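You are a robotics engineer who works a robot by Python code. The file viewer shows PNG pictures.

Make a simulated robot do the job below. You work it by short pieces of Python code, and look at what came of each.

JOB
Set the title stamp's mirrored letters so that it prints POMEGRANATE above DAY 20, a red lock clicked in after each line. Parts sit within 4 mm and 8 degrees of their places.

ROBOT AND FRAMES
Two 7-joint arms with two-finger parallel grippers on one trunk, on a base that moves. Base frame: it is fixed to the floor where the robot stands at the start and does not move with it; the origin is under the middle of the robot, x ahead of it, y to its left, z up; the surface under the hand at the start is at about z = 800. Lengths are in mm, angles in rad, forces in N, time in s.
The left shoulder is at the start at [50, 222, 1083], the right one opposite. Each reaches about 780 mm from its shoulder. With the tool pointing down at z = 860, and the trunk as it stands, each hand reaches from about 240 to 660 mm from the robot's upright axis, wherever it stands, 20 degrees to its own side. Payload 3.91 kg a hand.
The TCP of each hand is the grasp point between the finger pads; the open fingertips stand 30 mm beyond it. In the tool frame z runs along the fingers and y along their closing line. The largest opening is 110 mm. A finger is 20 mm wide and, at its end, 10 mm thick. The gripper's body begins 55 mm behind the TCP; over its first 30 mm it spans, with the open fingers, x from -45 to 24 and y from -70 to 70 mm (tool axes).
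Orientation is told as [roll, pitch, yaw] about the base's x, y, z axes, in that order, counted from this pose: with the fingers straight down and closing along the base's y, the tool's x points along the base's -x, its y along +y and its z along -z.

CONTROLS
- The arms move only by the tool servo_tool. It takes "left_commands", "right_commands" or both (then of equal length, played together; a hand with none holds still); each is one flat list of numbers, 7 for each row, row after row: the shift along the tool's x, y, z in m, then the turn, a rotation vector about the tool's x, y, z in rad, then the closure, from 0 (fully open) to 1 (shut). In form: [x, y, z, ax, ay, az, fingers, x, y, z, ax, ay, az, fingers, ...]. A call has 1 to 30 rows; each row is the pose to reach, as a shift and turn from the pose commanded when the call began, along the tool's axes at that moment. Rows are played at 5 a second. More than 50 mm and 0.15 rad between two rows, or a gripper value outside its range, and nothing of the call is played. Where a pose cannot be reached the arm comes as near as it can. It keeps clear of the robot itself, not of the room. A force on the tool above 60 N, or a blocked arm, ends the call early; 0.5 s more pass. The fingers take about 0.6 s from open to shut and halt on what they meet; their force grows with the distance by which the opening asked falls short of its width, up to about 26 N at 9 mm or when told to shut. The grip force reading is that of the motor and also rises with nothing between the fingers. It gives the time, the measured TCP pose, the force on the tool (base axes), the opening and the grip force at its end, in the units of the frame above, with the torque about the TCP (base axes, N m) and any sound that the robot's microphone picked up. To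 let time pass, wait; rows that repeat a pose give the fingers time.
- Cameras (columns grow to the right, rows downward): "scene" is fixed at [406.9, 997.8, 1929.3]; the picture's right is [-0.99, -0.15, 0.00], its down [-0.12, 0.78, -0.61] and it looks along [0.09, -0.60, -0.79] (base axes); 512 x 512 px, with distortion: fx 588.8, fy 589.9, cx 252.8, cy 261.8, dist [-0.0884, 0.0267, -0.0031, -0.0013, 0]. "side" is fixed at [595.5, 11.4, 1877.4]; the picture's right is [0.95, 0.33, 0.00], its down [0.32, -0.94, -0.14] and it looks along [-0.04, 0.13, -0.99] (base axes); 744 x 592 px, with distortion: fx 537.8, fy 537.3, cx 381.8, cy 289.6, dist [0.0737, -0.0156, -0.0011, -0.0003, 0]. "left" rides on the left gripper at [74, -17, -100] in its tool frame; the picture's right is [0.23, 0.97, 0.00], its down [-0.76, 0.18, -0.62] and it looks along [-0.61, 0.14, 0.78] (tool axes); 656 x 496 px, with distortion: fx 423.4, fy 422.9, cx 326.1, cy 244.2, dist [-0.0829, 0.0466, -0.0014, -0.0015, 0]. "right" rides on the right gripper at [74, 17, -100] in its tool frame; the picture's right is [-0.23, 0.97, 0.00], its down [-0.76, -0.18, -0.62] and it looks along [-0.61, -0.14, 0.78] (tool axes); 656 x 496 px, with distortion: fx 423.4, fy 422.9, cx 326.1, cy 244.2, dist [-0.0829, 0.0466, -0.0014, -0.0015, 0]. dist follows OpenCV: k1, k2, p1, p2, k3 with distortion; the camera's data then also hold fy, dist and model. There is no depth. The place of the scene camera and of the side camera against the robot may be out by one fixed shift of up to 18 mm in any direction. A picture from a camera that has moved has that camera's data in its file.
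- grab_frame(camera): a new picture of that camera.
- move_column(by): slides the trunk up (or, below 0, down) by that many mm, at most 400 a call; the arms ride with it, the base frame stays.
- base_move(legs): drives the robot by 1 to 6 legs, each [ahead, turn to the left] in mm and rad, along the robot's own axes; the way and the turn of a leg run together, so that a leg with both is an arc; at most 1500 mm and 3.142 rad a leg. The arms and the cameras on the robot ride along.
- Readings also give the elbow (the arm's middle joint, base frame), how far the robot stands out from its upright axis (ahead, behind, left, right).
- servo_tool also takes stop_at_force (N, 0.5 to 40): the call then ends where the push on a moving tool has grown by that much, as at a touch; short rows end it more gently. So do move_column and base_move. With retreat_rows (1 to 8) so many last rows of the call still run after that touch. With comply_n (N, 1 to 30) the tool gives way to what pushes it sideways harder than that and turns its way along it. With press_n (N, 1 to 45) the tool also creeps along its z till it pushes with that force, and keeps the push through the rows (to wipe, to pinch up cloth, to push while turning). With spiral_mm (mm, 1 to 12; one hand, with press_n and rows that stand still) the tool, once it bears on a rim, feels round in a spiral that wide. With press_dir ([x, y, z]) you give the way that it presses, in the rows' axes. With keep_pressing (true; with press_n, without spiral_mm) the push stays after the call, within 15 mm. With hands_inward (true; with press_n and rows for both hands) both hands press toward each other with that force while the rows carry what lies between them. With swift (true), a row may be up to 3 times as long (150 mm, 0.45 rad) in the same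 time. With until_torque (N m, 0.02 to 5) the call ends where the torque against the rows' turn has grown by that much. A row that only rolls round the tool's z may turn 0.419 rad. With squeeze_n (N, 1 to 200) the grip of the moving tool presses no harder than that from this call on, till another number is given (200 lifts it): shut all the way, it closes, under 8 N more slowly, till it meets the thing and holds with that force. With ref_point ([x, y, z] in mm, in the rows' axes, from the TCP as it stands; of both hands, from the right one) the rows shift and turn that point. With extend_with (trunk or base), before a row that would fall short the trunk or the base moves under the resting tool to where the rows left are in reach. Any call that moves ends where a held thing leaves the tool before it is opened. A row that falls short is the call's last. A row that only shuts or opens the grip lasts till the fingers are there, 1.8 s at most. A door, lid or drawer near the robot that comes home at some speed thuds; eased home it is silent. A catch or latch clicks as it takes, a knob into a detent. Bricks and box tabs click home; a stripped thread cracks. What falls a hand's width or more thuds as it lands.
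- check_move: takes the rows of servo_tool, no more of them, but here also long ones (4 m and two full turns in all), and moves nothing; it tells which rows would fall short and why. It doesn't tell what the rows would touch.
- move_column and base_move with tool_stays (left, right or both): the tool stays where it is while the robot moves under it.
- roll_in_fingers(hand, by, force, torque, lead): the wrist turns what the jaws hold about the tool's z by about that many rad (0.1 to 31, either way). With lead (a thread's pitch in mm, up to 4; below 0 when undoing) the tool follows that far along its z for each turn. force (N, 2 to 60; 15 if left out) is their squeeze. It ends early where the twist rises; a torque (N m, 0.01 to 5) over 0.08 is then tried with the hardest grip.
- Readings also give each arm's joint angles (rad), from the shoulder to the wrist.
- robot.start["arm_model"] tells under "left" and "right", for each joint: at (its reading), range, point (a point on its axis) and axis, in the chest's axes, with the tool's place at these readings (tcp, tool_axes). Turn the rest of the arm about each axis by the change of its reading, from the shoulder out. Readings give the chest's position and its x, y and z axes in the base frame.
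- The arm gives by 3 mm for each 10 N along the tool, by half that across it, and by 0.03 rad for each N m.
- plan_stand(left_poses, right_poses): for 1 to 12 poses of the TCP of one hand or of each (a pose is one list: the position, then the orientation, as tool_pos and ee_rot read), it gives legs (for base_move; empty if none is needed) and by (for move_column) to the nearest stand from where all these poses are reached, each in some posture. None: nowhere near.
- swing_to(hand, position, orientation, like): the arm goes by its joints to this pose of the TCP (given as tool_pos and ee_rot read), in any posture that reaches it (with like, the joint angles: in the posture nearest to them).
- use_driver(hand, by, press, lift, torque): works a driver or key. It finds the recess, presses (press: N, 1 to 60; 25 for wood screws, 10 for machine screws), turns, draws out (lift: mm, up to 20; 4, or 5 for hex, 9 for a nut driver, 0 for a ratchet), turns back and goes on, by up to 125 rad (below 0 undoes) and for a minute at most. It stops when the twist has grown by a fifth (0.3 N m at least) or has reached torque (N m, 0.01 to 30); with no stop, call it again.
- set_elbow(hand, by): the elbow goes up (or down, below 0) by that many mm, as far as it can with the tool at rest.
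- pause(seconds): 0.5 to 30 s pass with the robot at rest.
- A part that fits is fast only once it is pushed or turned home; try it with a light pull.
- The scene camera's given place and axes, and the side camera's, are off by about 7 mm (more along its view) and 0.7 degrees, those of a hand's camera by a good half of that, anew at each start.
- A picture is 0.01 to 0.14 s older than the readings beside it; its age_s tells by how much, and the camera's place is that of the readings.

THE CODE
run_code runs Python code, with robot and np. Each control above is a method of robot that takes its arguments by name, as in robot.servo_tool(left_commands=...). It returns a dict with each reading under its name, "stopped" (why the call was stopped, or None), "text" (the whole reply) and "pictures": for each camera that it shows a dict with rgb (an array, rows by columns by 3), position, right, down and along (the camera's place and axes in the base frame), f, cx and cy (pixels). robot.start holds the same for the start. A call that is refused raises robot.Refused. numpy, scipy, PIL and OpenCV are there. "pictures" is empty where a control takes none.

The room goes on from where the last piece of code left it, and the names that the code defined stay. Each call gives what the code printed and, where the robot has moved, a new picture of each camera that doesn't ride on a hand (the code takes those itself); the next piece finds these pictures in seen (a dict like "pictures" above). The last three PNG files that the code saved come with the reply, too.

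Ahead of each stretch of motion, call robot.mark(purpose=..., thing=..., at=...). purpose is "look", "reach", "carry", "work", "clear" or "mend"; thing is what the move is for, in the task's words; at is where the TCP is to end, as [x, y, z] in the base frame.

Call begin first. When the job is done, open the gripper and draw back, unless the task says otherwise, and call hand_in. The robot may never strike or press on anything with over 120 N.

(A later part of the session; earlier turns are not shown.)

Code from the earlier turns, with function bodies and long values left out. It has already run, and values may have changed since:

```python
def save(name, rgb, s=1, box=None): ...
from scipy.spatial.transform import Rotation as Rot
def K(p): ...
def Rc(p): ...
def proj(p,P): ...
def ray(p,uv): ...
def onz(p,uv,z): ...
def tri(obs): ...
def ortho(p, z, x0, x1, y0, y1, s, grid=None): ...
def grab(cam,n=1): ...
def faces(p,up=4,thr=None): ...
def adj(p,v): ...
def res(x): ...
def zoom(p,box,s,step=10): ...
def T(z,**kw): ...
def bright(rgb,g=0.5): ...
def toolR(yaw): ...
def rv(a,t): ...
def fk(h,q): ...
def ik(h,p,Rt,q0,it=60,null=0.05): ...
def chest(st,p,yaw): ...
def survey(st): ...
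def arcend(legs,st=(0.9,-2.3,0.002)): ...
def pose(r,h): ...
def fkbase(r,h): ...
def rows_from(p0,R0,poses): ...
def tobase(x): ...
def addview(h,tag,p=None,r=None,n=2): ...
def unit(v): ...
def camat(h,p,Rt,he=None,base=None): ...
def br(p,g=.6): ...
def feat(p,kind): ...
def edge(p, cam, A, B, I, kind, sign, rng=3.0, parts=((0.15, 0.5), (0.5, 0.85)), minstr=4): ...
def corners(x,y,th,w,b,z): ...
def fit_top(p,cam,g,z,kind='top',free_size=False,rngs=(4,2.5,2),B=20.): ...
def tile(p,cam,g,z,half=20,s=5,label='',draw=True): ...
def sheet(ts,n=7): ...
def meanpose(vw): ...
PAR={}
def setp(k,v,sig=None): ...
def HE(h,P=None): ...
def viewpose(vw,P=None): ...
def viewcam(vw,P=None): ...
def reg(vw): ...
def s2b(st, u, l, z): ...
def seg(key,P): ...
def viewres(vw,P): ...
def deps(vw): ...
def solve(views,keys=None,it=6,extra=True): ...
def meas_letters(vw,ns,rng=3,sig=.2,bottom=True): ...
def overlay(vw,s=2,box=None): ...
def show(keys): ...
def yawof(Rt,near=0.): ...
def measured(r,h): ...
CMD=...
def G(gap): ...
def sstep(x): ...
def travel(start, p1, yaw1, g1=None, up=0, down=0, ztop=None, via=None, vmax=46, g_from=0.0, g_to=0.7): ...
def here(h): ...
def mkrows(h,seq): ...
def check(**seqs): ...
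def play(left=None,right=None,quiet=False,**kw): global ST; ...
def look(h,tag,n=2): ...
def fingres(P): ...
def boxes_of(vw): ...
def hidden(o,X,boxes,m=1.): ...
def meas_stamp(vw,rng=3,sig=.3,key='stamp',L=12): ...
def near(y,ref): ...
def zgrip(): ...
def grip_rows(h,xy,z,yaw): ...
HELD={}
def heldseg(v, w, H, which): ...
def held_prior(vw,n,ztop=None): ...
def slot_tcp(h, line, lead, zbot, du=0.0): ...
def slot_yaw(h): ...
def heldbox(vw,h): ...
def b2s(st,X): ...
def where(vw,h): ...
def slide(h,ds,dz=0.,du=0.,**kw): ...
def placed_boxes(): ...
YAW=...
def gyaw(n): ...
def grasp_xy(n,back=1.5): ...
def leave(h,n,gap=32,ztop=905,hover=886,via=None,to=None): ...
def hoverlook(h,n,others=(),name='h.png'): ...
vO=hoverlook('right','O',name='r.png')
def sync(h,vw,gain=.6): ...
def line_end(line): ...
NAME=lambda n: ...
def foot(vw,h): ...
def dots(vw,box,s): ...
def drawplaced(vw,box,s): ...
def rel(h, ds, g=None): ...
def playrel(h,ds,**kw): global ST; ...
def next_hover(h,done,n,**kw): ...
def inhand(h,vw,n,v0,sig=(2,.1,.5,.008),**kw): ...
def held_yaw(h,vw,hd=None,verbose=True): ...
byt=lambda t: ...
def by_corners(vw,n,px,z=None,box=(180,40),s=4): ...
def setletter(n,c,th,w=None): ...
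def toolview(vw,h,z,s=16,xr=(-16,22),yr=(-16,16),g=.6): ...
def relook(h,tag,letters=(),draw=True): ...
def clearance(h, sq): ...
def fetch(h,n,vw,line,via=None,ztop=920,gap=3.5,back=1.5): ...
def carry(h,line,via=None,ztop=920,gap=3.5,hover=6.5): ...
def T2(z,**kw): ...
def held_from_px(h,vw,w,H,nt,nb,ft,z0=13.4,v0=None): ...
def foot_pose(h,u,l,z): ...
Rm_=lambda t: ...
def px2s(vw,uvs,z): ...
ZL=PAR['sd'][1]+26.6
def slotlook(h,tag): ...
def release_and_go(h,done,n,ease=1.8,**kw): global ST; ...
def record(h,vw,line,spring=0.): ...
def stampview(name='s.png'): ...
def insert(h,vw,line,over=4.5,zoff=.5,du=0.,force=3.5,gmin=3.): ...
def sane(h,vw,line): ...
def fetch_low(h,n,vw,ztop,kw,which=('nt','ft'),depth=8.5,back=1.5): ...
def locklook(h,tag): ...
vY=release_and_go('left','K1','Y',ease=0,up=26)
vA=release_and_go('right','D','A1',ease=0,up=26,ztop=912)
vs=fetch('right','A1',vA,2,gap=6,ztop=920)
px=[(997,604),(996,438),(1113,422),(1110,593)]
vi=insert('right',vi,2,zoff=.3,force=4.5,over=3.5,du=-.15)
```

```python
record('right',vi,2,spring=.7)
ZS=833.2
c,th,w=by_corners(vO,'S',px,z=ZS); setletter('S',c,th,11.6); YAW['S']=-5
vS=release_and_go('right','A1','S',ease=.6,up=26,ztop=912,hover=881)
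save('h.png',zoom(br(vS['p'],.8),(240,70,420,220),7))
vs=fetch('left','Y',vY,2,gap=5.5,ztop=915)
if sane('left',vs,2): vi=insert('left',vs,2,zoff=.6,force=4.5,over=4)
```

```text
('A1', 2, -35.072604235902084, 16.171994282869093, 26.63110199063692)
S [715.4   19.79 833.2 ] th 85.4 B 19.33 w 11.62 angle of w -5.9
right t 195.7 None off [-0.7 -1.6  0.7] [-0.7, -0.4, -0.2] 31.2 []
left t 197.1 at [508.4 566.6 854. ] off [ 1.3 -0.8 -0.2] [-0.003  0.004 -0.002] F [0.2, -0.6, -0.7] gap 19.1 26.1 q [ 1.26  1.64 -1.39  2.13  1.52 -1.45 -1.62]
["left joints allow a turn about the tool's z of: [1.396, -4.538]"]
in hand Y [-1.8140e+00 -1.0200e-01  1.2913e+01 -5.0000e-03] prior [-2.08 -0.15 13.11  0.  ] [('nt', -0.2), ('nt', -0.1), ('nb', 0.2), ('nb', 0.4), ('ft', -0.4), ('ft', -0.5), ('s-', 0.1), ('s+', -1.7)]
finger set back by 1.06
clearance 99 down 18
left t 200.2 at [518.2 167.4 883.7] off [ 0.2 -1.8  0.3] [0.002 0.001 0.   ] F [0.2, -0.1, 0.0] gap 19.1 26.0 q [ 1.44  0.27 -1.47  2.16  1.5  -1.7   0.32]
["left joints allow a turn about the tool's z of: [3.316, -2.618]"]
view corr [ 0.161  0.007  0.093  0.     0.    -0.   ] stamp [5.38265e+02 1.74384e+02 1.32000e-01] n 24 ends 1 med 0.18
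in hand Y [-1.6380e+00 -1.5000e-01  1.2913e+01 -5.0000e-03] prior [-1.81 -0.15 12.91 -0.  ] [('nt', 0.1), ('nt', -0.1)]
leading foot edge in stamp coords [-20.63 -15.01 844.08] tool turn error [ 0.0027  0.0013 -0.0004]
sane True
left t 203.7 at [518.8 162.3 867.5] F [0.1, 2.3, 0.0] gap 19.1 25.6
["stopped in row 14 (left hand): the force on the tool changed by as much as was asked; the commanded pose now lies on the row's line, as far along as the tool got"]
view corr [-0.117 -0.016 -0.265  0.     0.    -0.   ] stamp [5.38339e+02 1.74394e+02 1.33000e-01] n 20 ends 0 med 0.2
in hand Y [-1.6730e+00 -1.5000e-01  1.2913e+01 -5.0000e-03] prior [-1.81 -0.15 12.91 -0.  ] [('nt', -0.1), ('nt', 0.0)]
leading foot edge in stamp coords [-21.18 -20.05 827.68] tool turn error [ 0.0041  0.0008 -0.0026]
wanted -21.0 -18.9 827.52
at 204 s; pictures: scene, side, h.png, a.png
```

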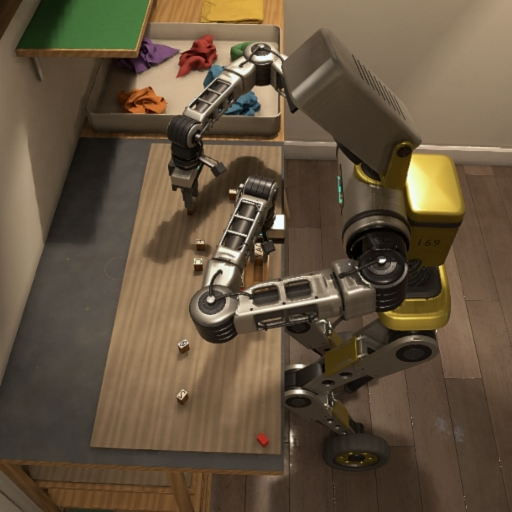

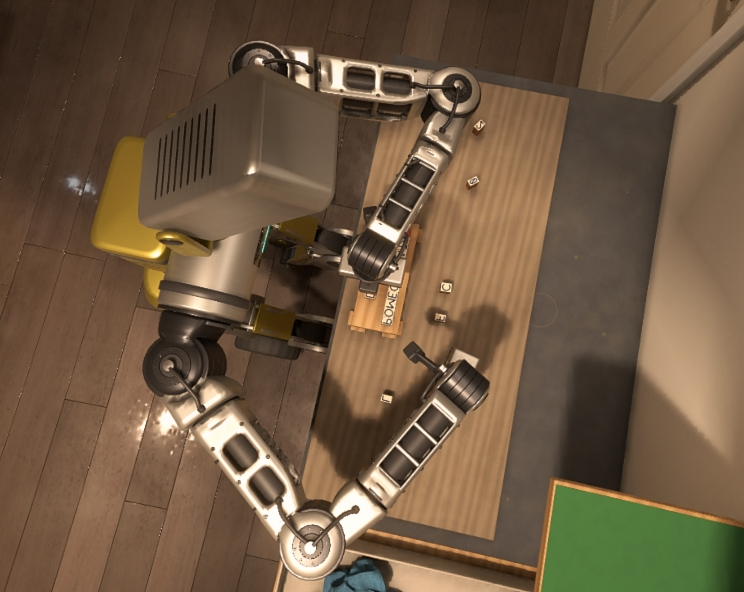

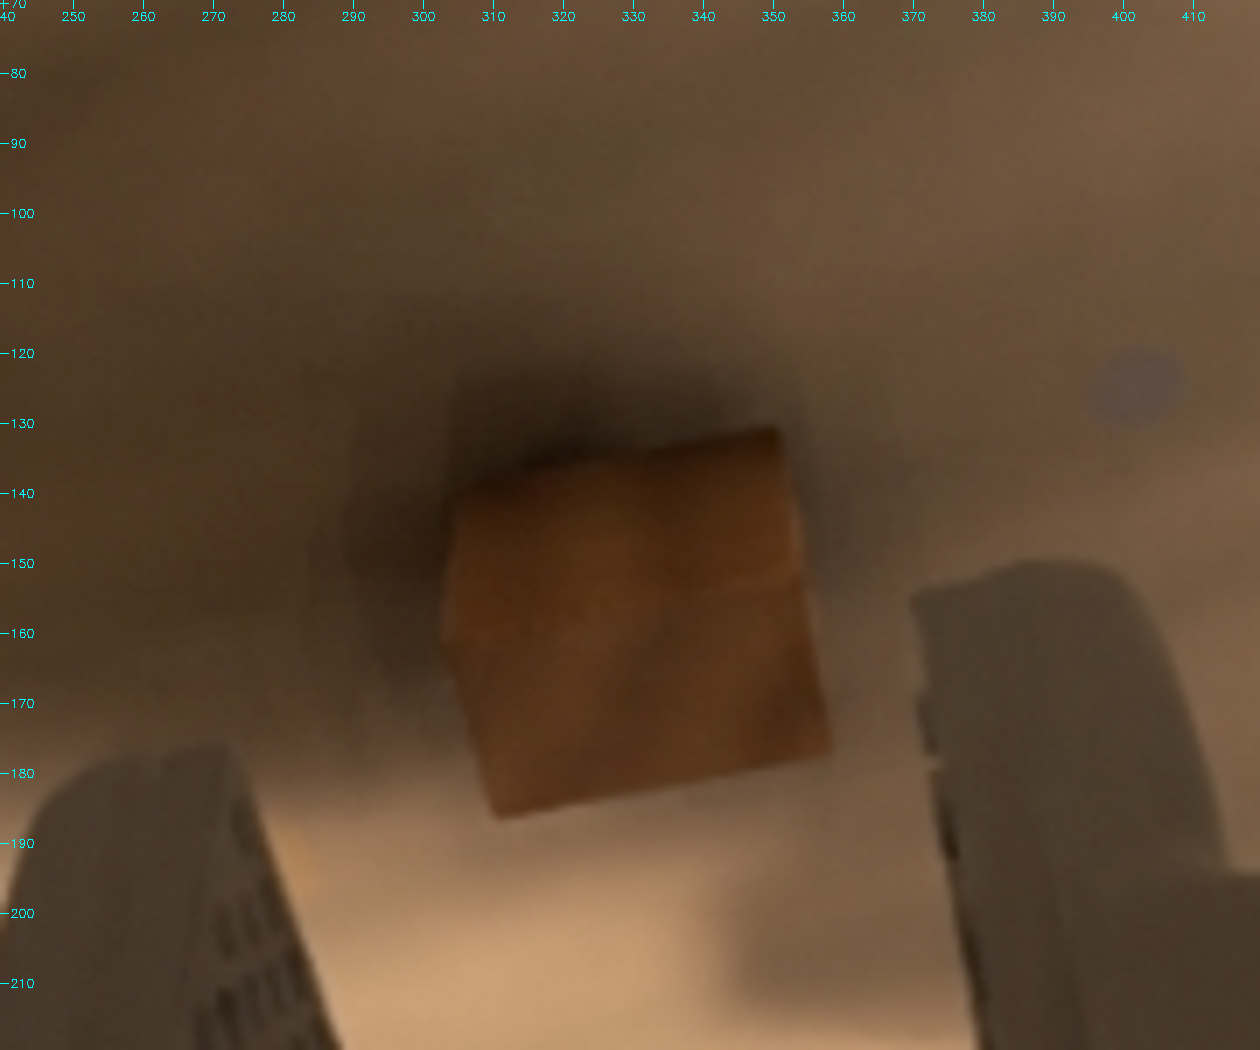

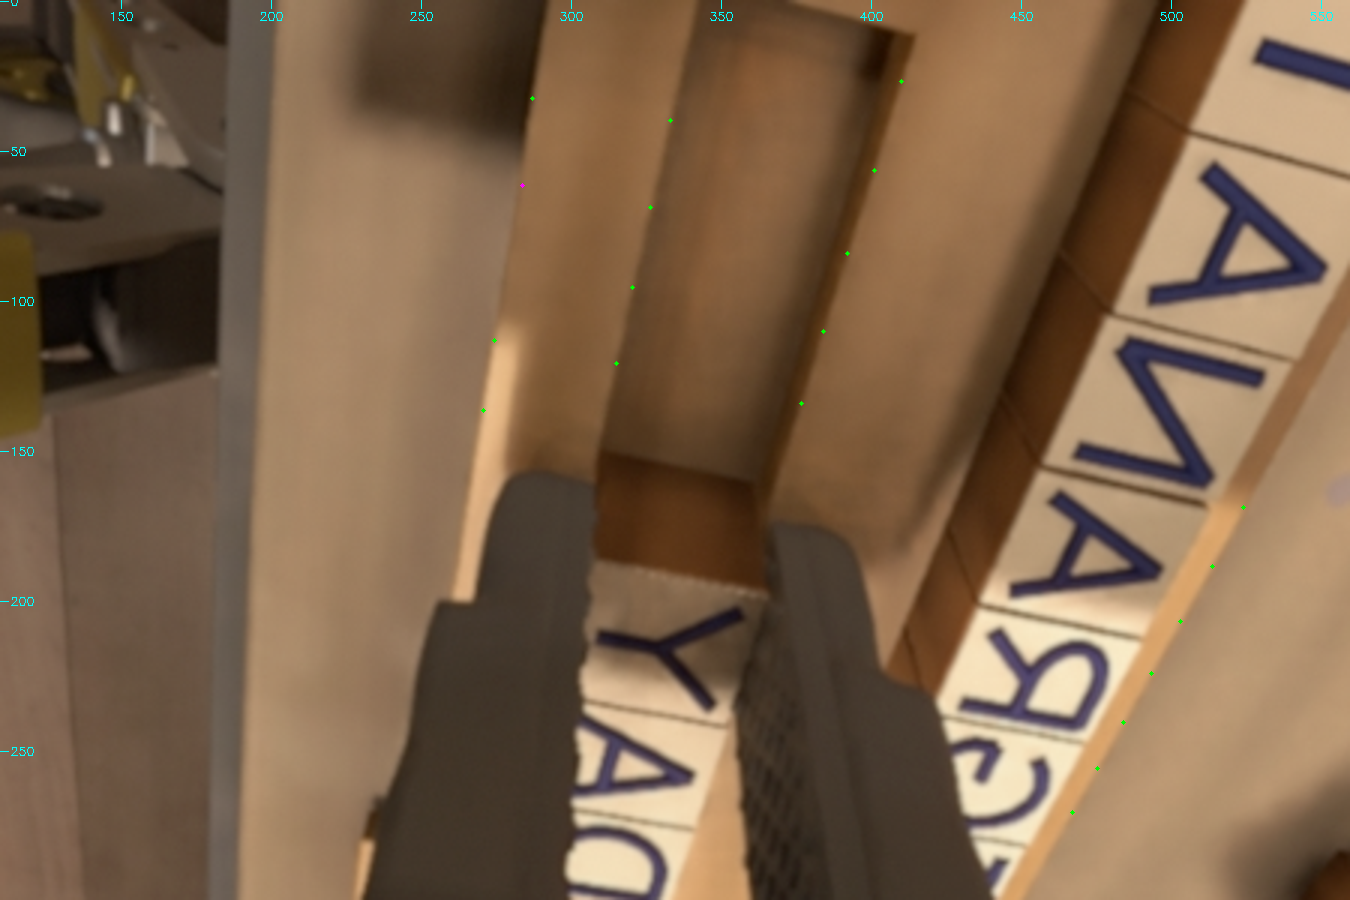

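```python
record('left',vi,2,spring=1.1)
print(PAR['L2'],np.degrees(gyaw('2')))
for ydeg in (-204.7,155.3):
    YAW['2']=ydeg; c=CMD['left']; p2=np.r_[grasp_xy('2'),886]; y0=slot_yaw('left')
    way=[(c['p']+[0,0,40],toolR(y0),.7)]+[(c['p']+[0,0,40]+t*(p2+[0,0,20]-c['p']-[0,0,40]),toolR(y0+t*(gyaw('2')-y0)),.7) for t in np.linspace(.1,1,10)]+[(p2,toolR(gyaw('2')),.7),(p2-[0,0,32],toolR(gyaw('2')),.7)]
    try: print(ydeg,robot.check_move(left_commands=rows_from(c['p'],c['R'],way))['text'])
    except Exception as e: print(ydeg,e)
pp,Rt=chest((247.5,131.5,.117,1080),np.r_[grasp_xy('2'),854],np.radians(-24.7))
for q3 in (-2.2,-2,-1.8,-1.6,-1.4,-1.2,-1,-.8,-.6):
    q,e,er,pts=ik('left',pp,Rt,[1.45+(q3+1.5)*-1.0,1.2,q3,1.84,1.5,-1.5,0],null=0); hdg=-24.7-np.degrees(q[6])
    print(q.round(2),round(e,1),'elbow',tobase(pts[3]).round(),'range',round(hdg-172,1),round(hdg+172,1))
```

```text
('Y', 2, -18.951982624656672, 17.884712464355054, 26.63110199063692)
[616.33800965 522.20960449  -2.0017795 ] -204.69351684767557
-204.7 left hand would fall short: row 11, 12, 13 (row 11: joint 7 at its end (1 is at the shoulder); short by 6.0 mm and 0.035 rad; another posture of the arm reaches the last pose; with extend_with the robot looks for a place from which the rows are in reach)
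155.3 left hand would fall short: row 9, 10, 11, 12, 13 (row 9: joint 7 at its end (1 is at the shoulder); short by 4.0 mm and 0.593 rad; another posture of the arm reaches the last pose; with extend_with the robot looks for a place from which the rows are in reach)
[ 1.98  1.15 -2.2   1.84  1.67 -1.29  0.07] 0.0 elbow [ 369.  636. 1126.] range -200.9 143.1
[ 1.83  1.19 -2.01  1.84  1.61 -1.35  0.08] 0.0 elbow [ 366.  640. 1108.] range -201.2 142.8
[ 1.68  1.21 -1.82  1.84  1.57 -1.42  0.08] 0.0 elbow [ 363.  642. 1091.] range -201.3 142.7
[ 1.51  1.21 -1.62  1.84  1.52 -1.48  0.08] 0.0 elbow [ 361.  642. 1074.] range -201.2 142.8
[ 1.35  1.21 -1.42  1.84  1.48 -1.54  0.07] 0.0 elbow [ 360.  642. 1058.] range -200.9 143.1
[ 1.18  1.2  -1.22  1.84  1.44 -1.6   0.07] 0.0 elbow [ 359.  640. 1041.] range -200.5 143.5
[ 1.03  1.17 -1.03  1.84  1.39 -1.66  0.06] 0.0 elbow [ 359.  637. 1024.] range -199.9 144.1
[ 0.9   1.13 -0.85  1.84  1.33 -1.73  0.04] 0.0 elbow [ 359.  632. 1005.] range -199.1 144.9
[ 0.79  1.08 -0.7   1.84  1.28 -1.8   0.02] 0.0 elbow [360. 626. 986.] range -198.0 146.0
at 204 s; pictures: scene, side
```

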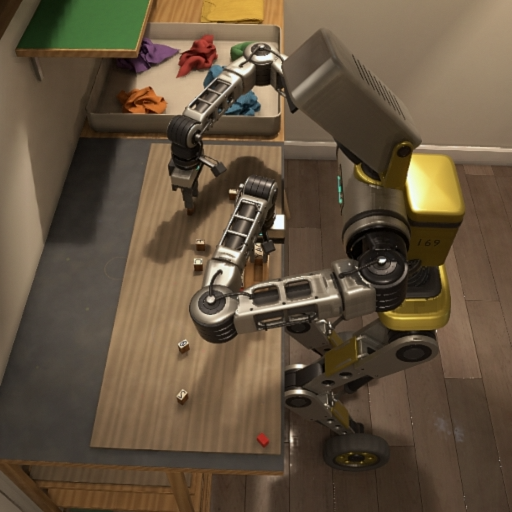

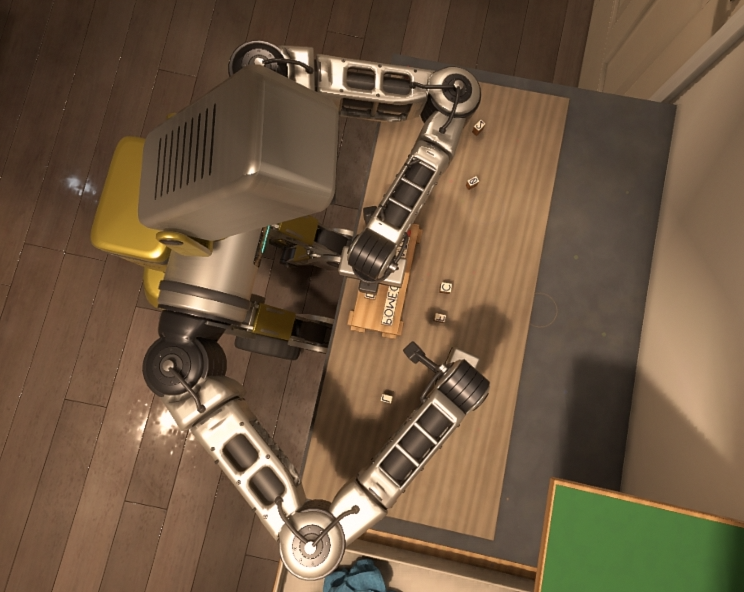

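```python
_gyaw=gyaw
def gyaw(n): return np.radians(-200.3) if n=='2' else _gyaw(n)
v2=release_and_go('left','Y','2',ease=.9,up=26,ztop=912)
c,th,w=by_corners(vS,'S',[(443,645),(803,573),(833,752),(497,821)],z=ZS,box=(240,70),s=7)
print(onz(viewcam(vS),np.array([(778,425),(458,492)])/7+(240,70)-.43,PAR['z'][1]).round(2),onz(viewcam(vS),np.array([(803,573),(443,645)])/7+(240,70)-.43,ZS).round(2),PAR['LS'])
```

```text
left t 208.3 None off [-0.6 -0.7 -0.5] [-0.2, 0.8, 0.5] 31.3 []
2 moved [-0.035  0.031 -0.007] w [12.53] view [ 0.497 -0.423  0.106 -0.    -0.     0.   ] res [ 0.2  1.2 -0.  -0.2  0.8  0.3 -0.1  0.   0.1  0.2] cmd err [-0.2 -0.7 -0.5]
S [714.67  19.27 833.2 ] th 84.7 B 19.8 w 11.39 angle of w -5.8
[[709.78  29.56 813.94]
 [707.9   10.1  813.94]] [[710.01  29.83 833.2 ]
 [708.     9.87 833.2 ]] [715.40298464  19.79145911   1.48984467]
at 208 s; pictures: scene, side, h.png
```

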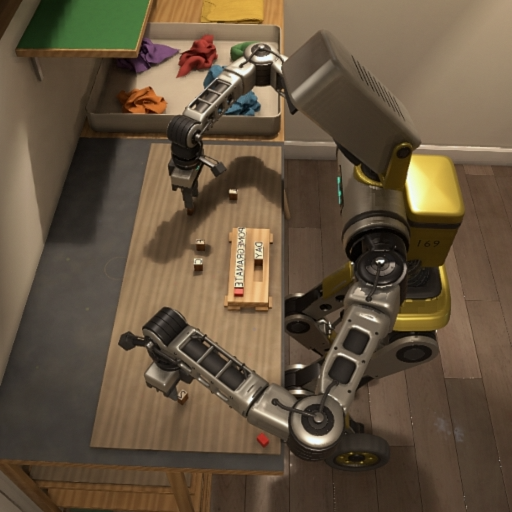

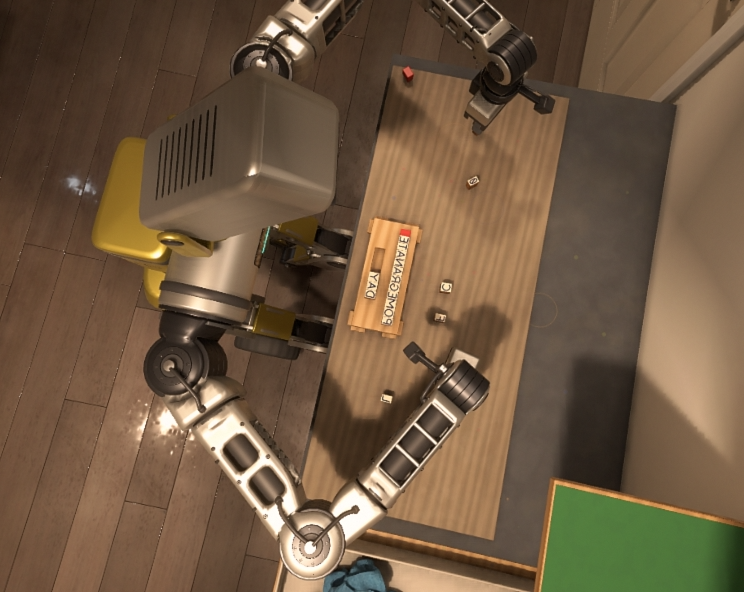

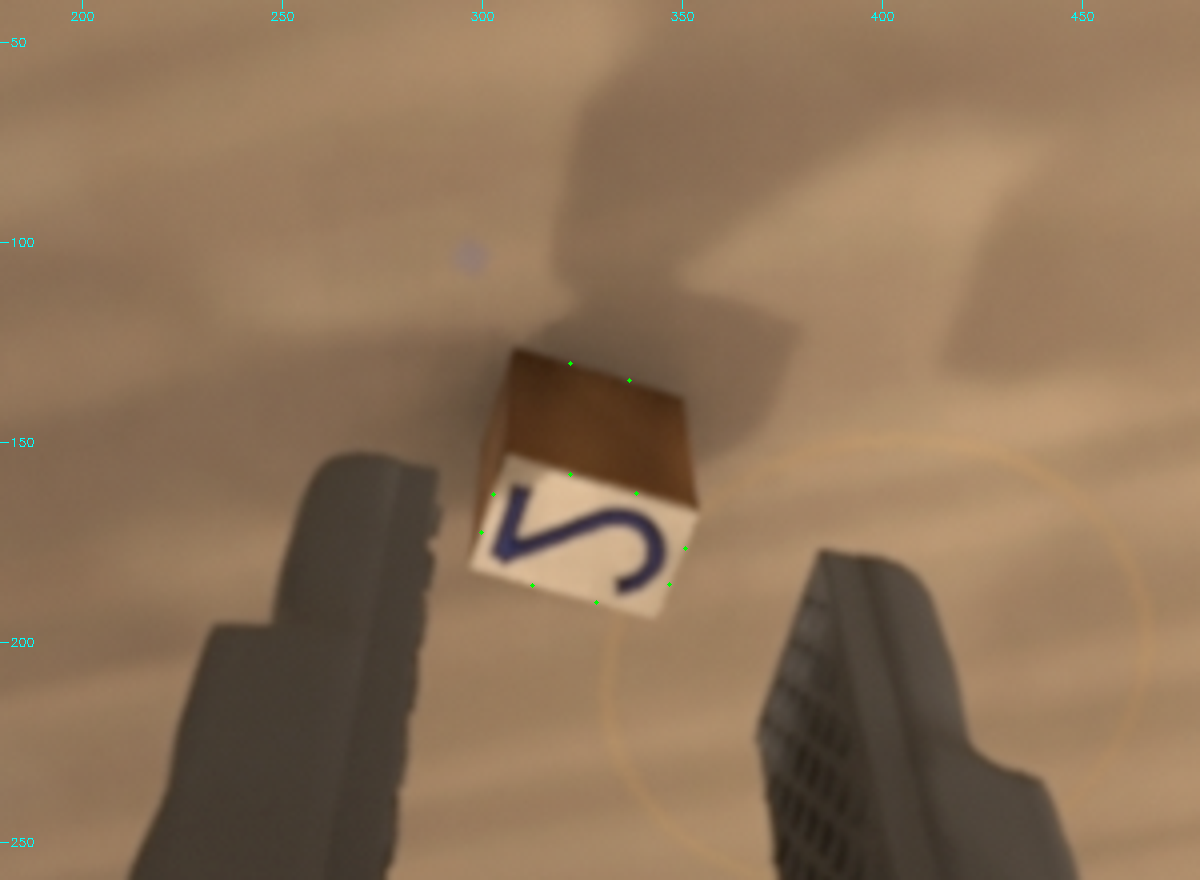

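```python
setletter('S',c,th,11.5)
KS=dict(kinds={'nt':('lum',0),'ft':('blue',1),'nb':('blue',1)})
vg=fetch_low('right','S',vS,ZS,KS,which=('nb','ft'),depth=7.2,back=1.3)
def slotlook(h,tag):
    hd=HELD[h]; vw=relook(h,tag); low=hd['n'][0] in 'KS'
    v=inhand(h,vw,hd['n'],hd['v'],sig=(2,.01,.01,.0001),H=hd['H'],which=('ft',) if low else ('nt',),**hd.get('kw',{}))
    if abs(v[0]-hd['v'][0])>.5: print('MOVED IN HAND')
    where(vw,h); return vw
vs=carry('right',2,gap=6,hover=6.5,ztop=920)
```

```text
right t 209.7 at [709.1  19.7 851.9] off [-0.3 -0.1  0.8] [ 0.    -0.002 -0.002] F [-0.3, -0.3, -0.2] gap 18.9 26.0 q [ 1.58  0.72 -1.69  1.78 -1.58  1.46 -1.87]
["right joints allow a turn about the tool's z of: [4.887, -1.047]"]
in hand S [-6.867  0.1   18.6   -0.   ] prior [-5.78  0.1  18.62  0.  ] [('ft', -0.1), ('ft', -0.1)]
finger set back by 2.92 grip depth 6.5
clearance 11.0 down 18
right t 213.0 at [517.  189.  881.2] off [ 1.9 -0.  -0.4] [ 0.004  0.001 -0.004] F [-0.4, 0.1, 0.2] gap 18.9 26.3 q [ 1.7   0.16 -1.7   2.07 -1.51  1.42  0.31]
["right joints allow a turn about the tool's z of: [2.618, -3.316]"]
view corr [-0.345  0.108  0.039  0.     0.     0.   ] stamp [5.38560e+02 1.74326e+02 1.32000e-01] n 26 ends 2 med 0.22
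in hand S [-7.724  0.1   18.6   -0.   ] prior [-6.87  0.1  18.6  -0.  ] [('ft', -0.1), ('ft', -0.1)]
MOVED IN HAND
leading foot edge in stamp coords [-20.13   5.3  843.4 ] tool turn error [ 0.0042  0.0009 -0.0031]
at 213 s; pictures: scene, side, g.png, a.png
```

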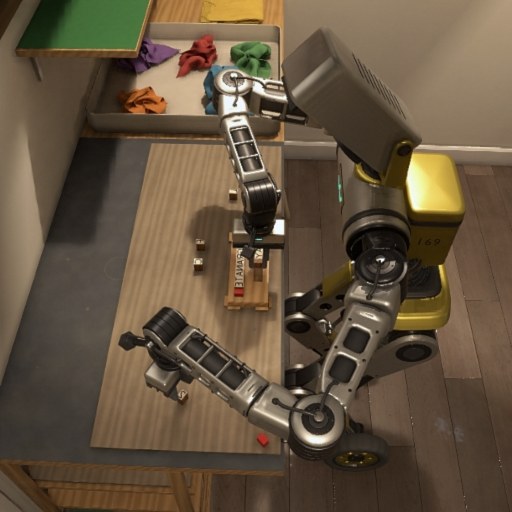

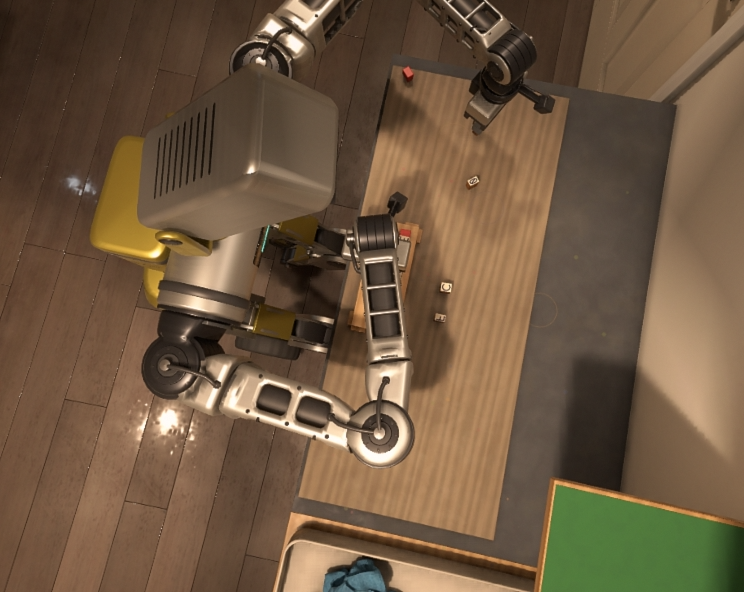

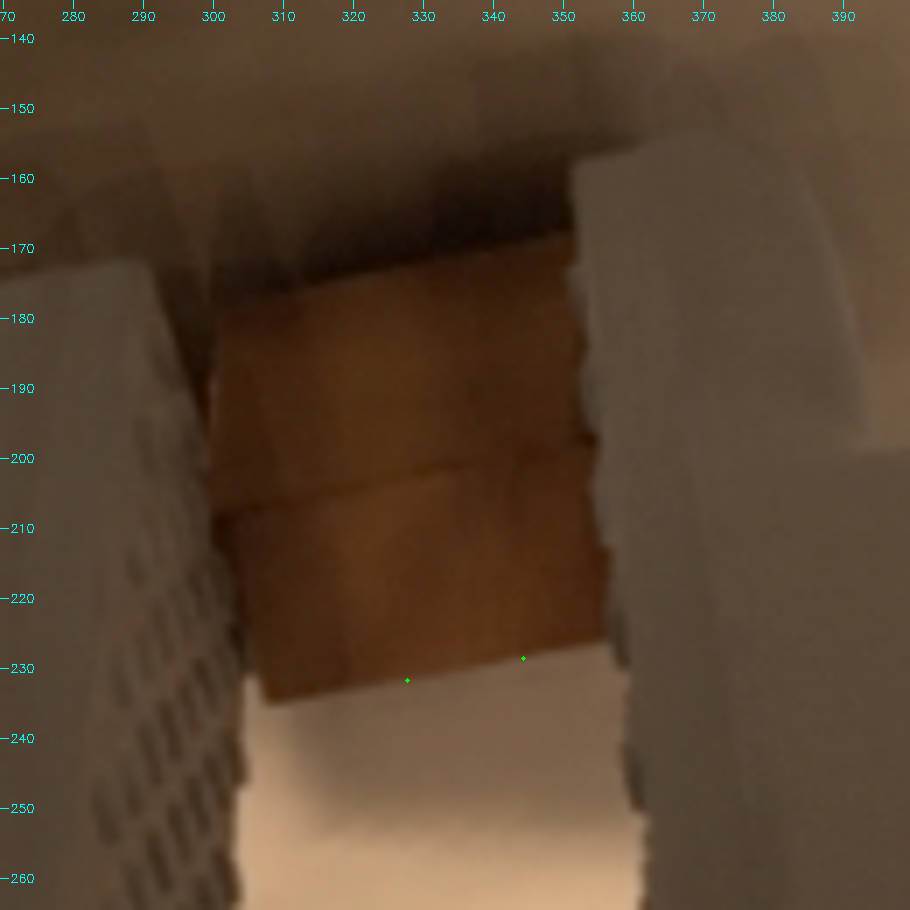

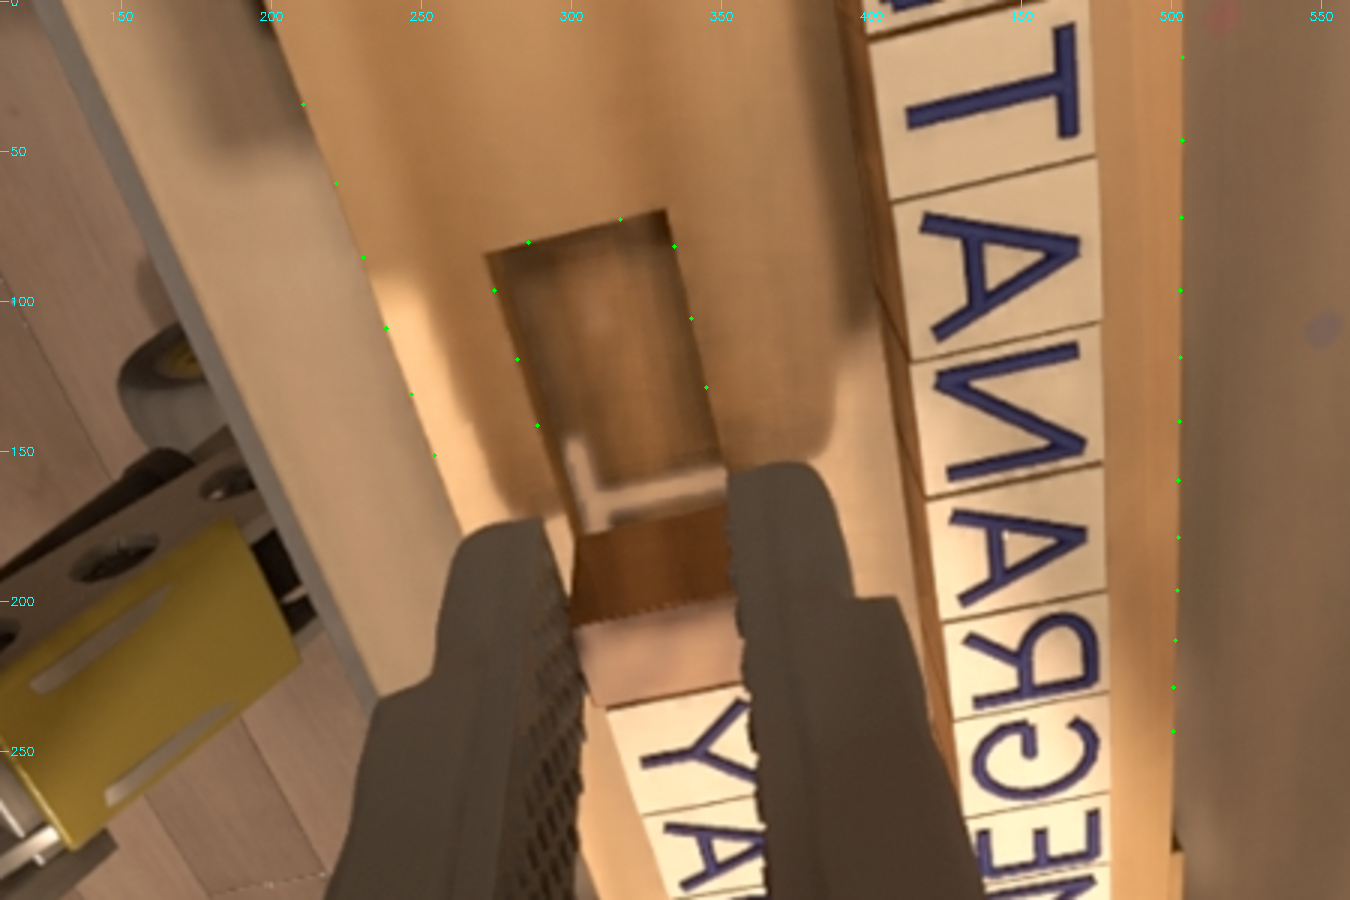

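```python
print(px2s(vs,[(312,236.5),(356,228.5),(324,271.5),(360,265.5)],ZL).round(2))
vi=insert('right',vs,2,zoff=.4,force=4,over=4)
```

```text
[[-30.68  -1.79 854.12]
 [-13.96  -2.05 854.12]
 [-30.48 -19.98 854.12]
 [-15.88 -20.28 854.12]]
right t 216.5 at [516.4 181.  867.3] F [-1.0, 3.1, -0.8] gap 18.9 26.3
["stopped in row 14 (right hand): the force on the tool changed by as much as was asked; the commanded pose now lies on the row's line, as far along as the tool got"]
view corr [ 0.084 -0.075 -0.26  -0.     0.    -0.   ] stamp [5.38506e+02 1.74373e+02 1.32000e-01] n 21 ends 2 med 0.05
in hand S [-6.867  0.1   18.6   -0.   ] prior [-6.87  0.1  18.6  -0.  ] []
leading foot edge in stamp coords [-21.23  -2.91 828.66] tool turn error [ 0.0079  0.0007 -0.0022]
wanted -21.0 -1.07 827.52
at 217 s; pictures: scene, side, a.png
```

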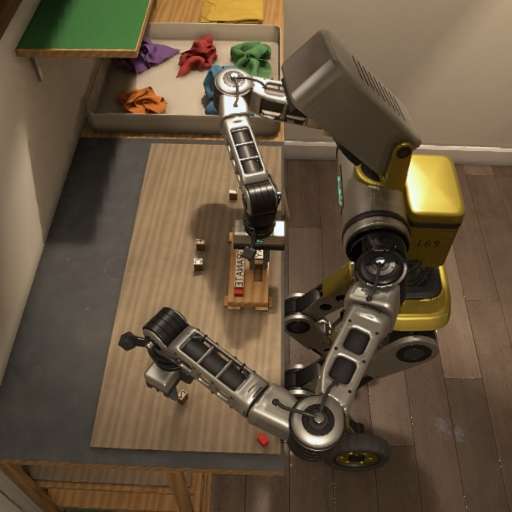

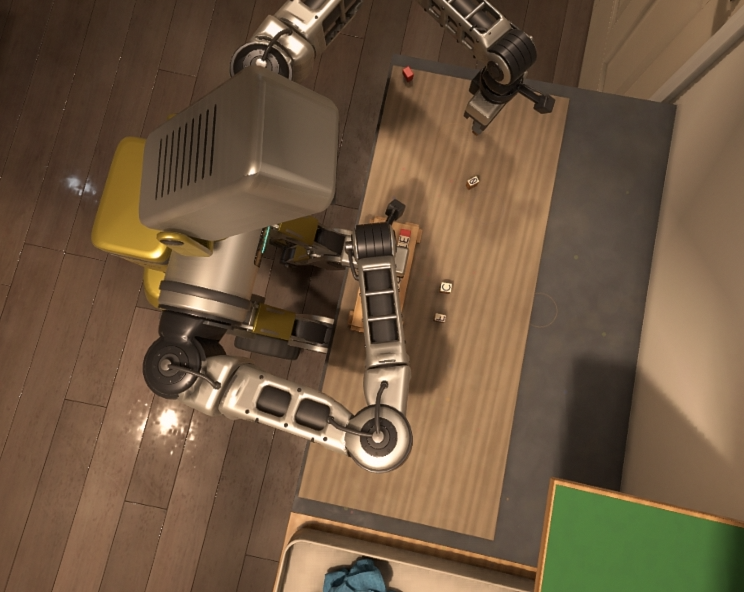

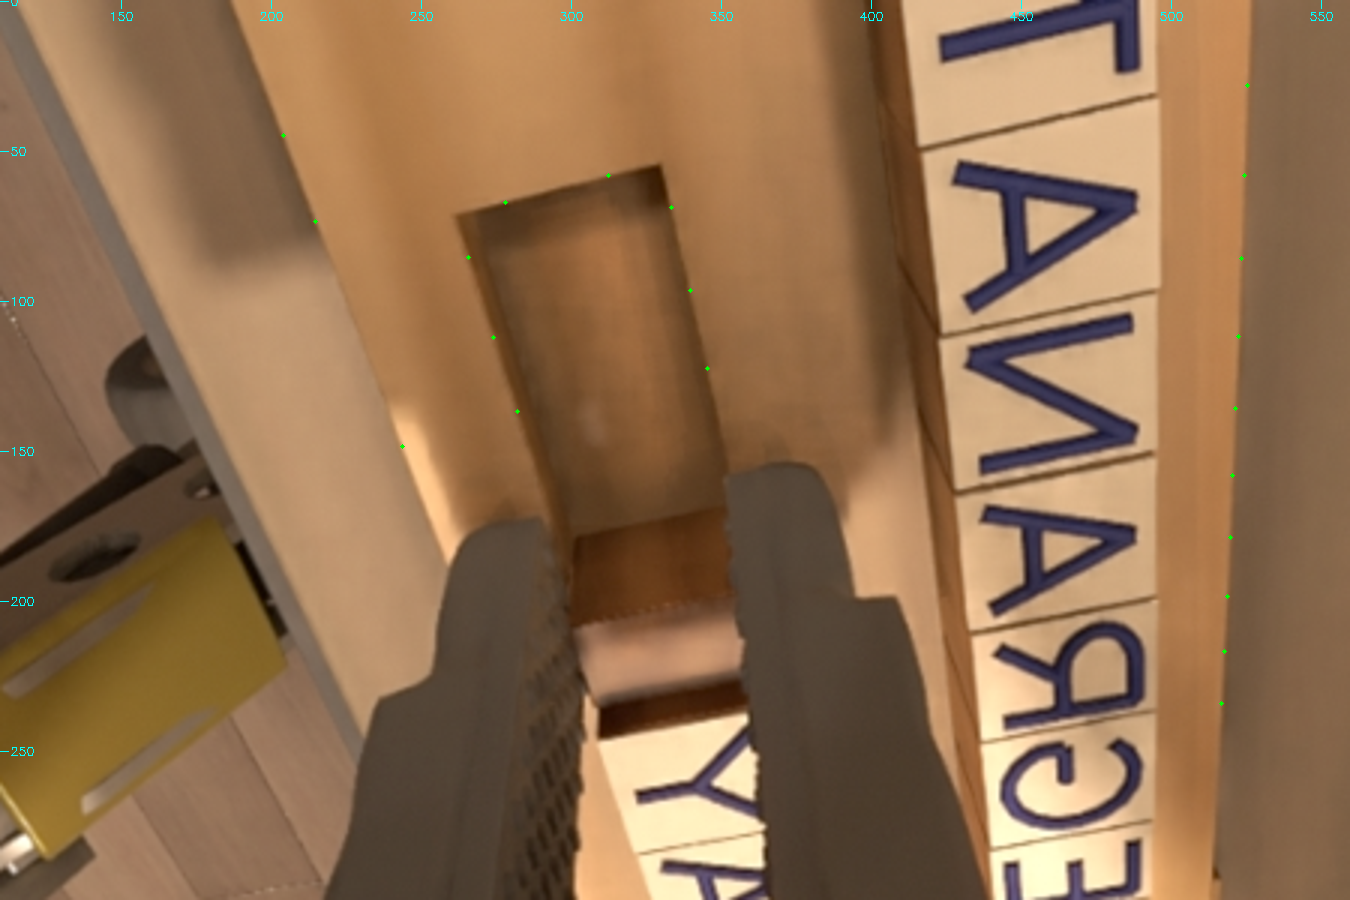

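```python
record('right',vi,2,spring=1.1)
release_and_go('right','S',None,ease=1.0,up=28,ztop=930,to=[560,-110,950],yaw=slot_yaw('right'),gap=110,down=0)
h='left'; n='2'; sync(h,v2); yw=gyaw(n); xy=grasp_xy(n,1.5)+toolR(yw)[:2,1]*1.2
robot.mark(purpose='reach',thing=NAME(n),at=[*map(float,xy),float(zgrip())])
r=play(left=grip_rows(h,xy,zgrip(),yw))
vg=look(h,'grip2',3); w=PAR['w2'][0]
v=inhand(h,vg,n,held_prior(vg,n)); HELD[h]=dict(n=n,v=v,w=w,H=PAR['z'][0]-PAR['z'][1]); print('set back',-(v[0]-w/2)-9.7)
held_yaw(h,vg); save('g.png',np.hstack([dots(vg,(285,135,385,255),7),toolview(vg,h,v[2],s=21,xr=(-20,20),yr=(-16,16))]))
```

```text
('S', 2, -1.8120388173029922, 11.5, 19.263181817856207)
right t 219.9 None off [-2.  -0.7  0.2] [-0.7, 0.3, 0.3] 109.9 []
left t 221.3 at [620.7 519.4 853.9] off [ 0.2 -0.  -0.2] [-0.003  0.003  0.001] F [0.0, 0.3, 0.8] gap 19.3 25.8 q [ 1.31  1.21 -1.36  1.84  1.48 -1.57 -2.99]
["left joints allow a turn about the tool's z of: [0.0, -5.934]"]
in hand 2 [-4.9410e+00 -1.0700e-01  1.3418e+01 -6.0000e-03] prior [-4.81 -0.15 13.45  0.  ] [('nt', -0.5), ('nt', 0.0), ('nb', 1.7), ('nb', -0.5), ('ft', -0.9), ('ft', -0.5), ('s-', 3.9), ('s+', 0.1)]
set back 1.504881218325746
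grip2 {'nt': (-0.22, 0.07, 7, 0.12), 'nb': (-3.51, 0.125, 7, -0.08)}
at 221 s; pictures: scene, side, g.png
```

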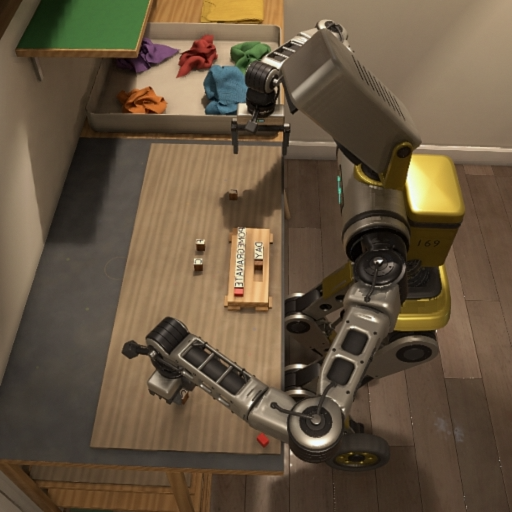

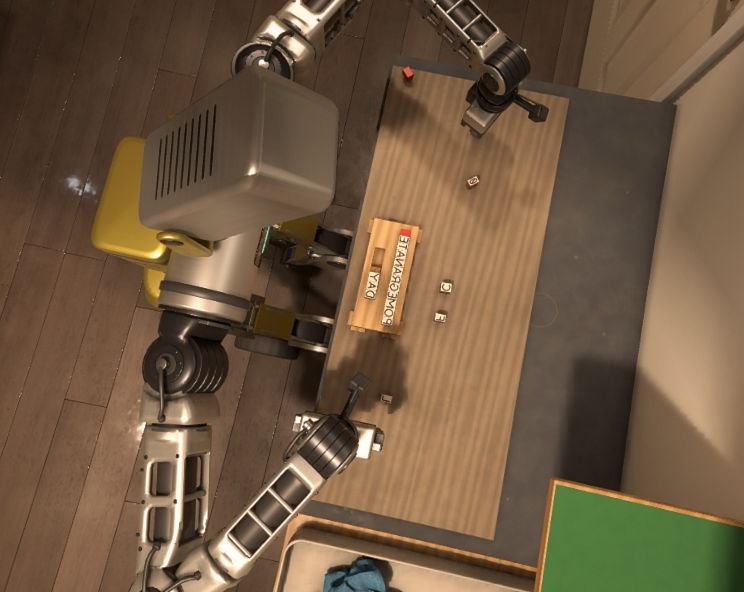

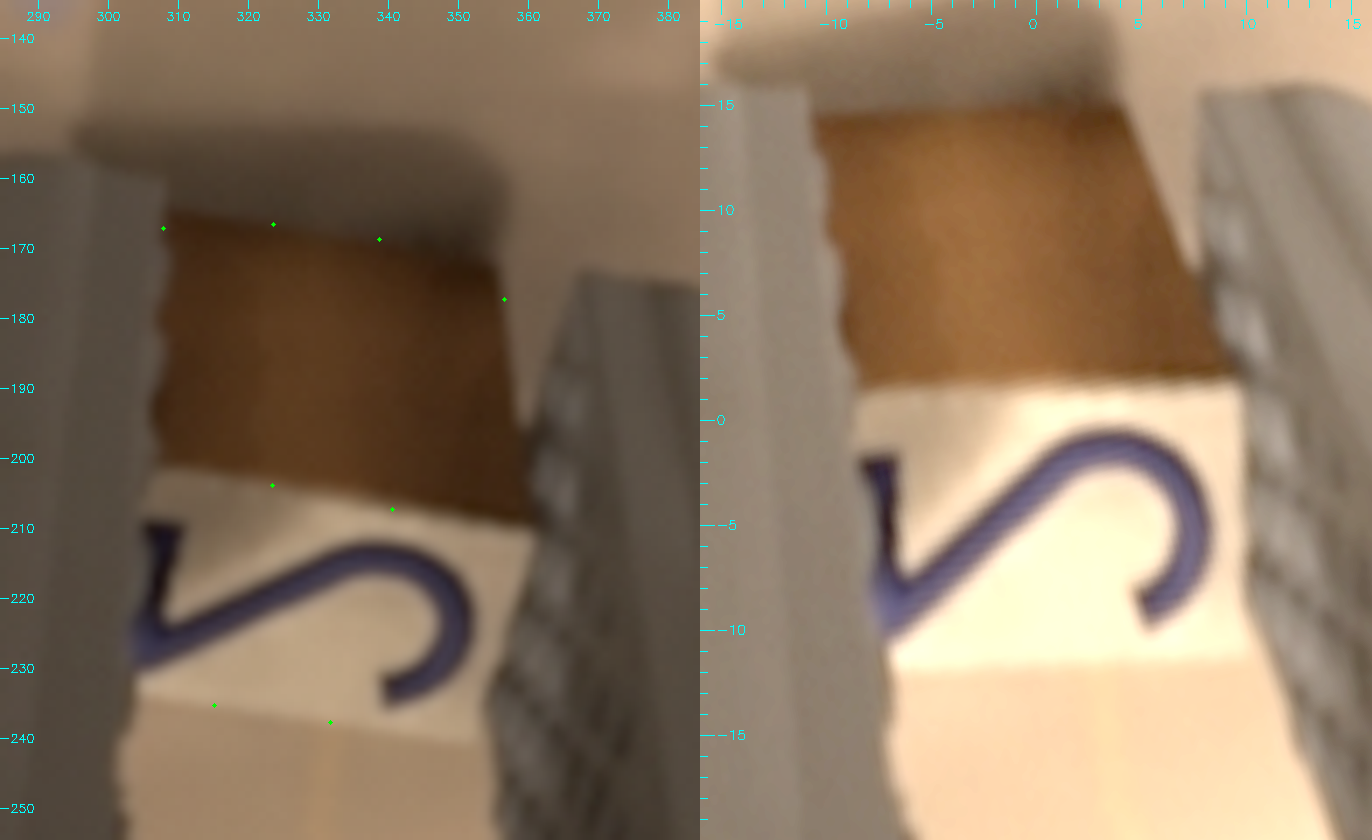

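```python
def slot_yaw(h): return PAR['stamp'][2]-np.pi/2+((HELD.get(h) or {}).get('dyaw',0))
def foot(vw,h):
    hd=HELD[h]; p,Rt=viewpose(vw); v=hd['v']; Ry=rv([0,1,0],v[3])
    a=b2s(PAR['stamp'],p+Rt@(v[:3]+Ry@[-hd['w']/2,0,hd['H']])); a[0]=b2s(PAR['stamp'],p+Rt@(v[:3]+Ry@[0,0,hd['H']]))[0]; return a
def where(vw,h): print('foot (u of middle, leading l, z)',foot(vw,h).round(2),'tool turn error',Rot.from_matrix(viewpose(vw)[1]@toolR(slot_yaw(h)).T).as_rotvec().round(4))
HELD['left']['dyaw']=-.03
vs=carry('left',2,gap=5.5,ztop=918)
held_yaw('left',vs); v=HELD['left']['v']
save('g.png',np.hstack([toolview(vs,'left',v[2],s=21,xr=(-20,20)),toolview(vs,'left',v[2]+26.6,s=21,xr=(-14,26))]))
```

```text
clearance 22.4 down 18
left t 225.4 at [515.3 198.3 884.9] off [1.  0.4 1. ] [ 0.001 -0.002  0.003] F [0.1, 0.5, -0.8] gap 19.2 25.5 q [ 1.45  0.39 -1.47  2.24  1.51 -1.68  0.26]
["left joints allow a turn about the tool's z of: [3.142, -2.793]"]
view corr [-0.036 -0.073 -0.307 -0.     0.     0.   ] stamp [5.38529e+02 1.74420e+02 1.31000e-01] n 20 ends 2 med 0.09
in hand 2 [-4.6280e+00 -1.5000e-01  1.3418e+01 -6.0000e-03] prior [-4.940e+00 -1.500e-01  1.342e+01 -1.000e-02] [('nt', 0.9), ('nt', -0.9)]
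foot (u of middle, leading l, z) [-20.46  14.94 844.59] tool turn error [ 0.0013 -0.0012  0.0026]
slot2 {'nt': (-2.13, 0.011, 7, 0.4), 'nb': (2.13, 0.475, 6, 0.14)}
at 225 s; pictures: scene, side, a.png, g.png
```

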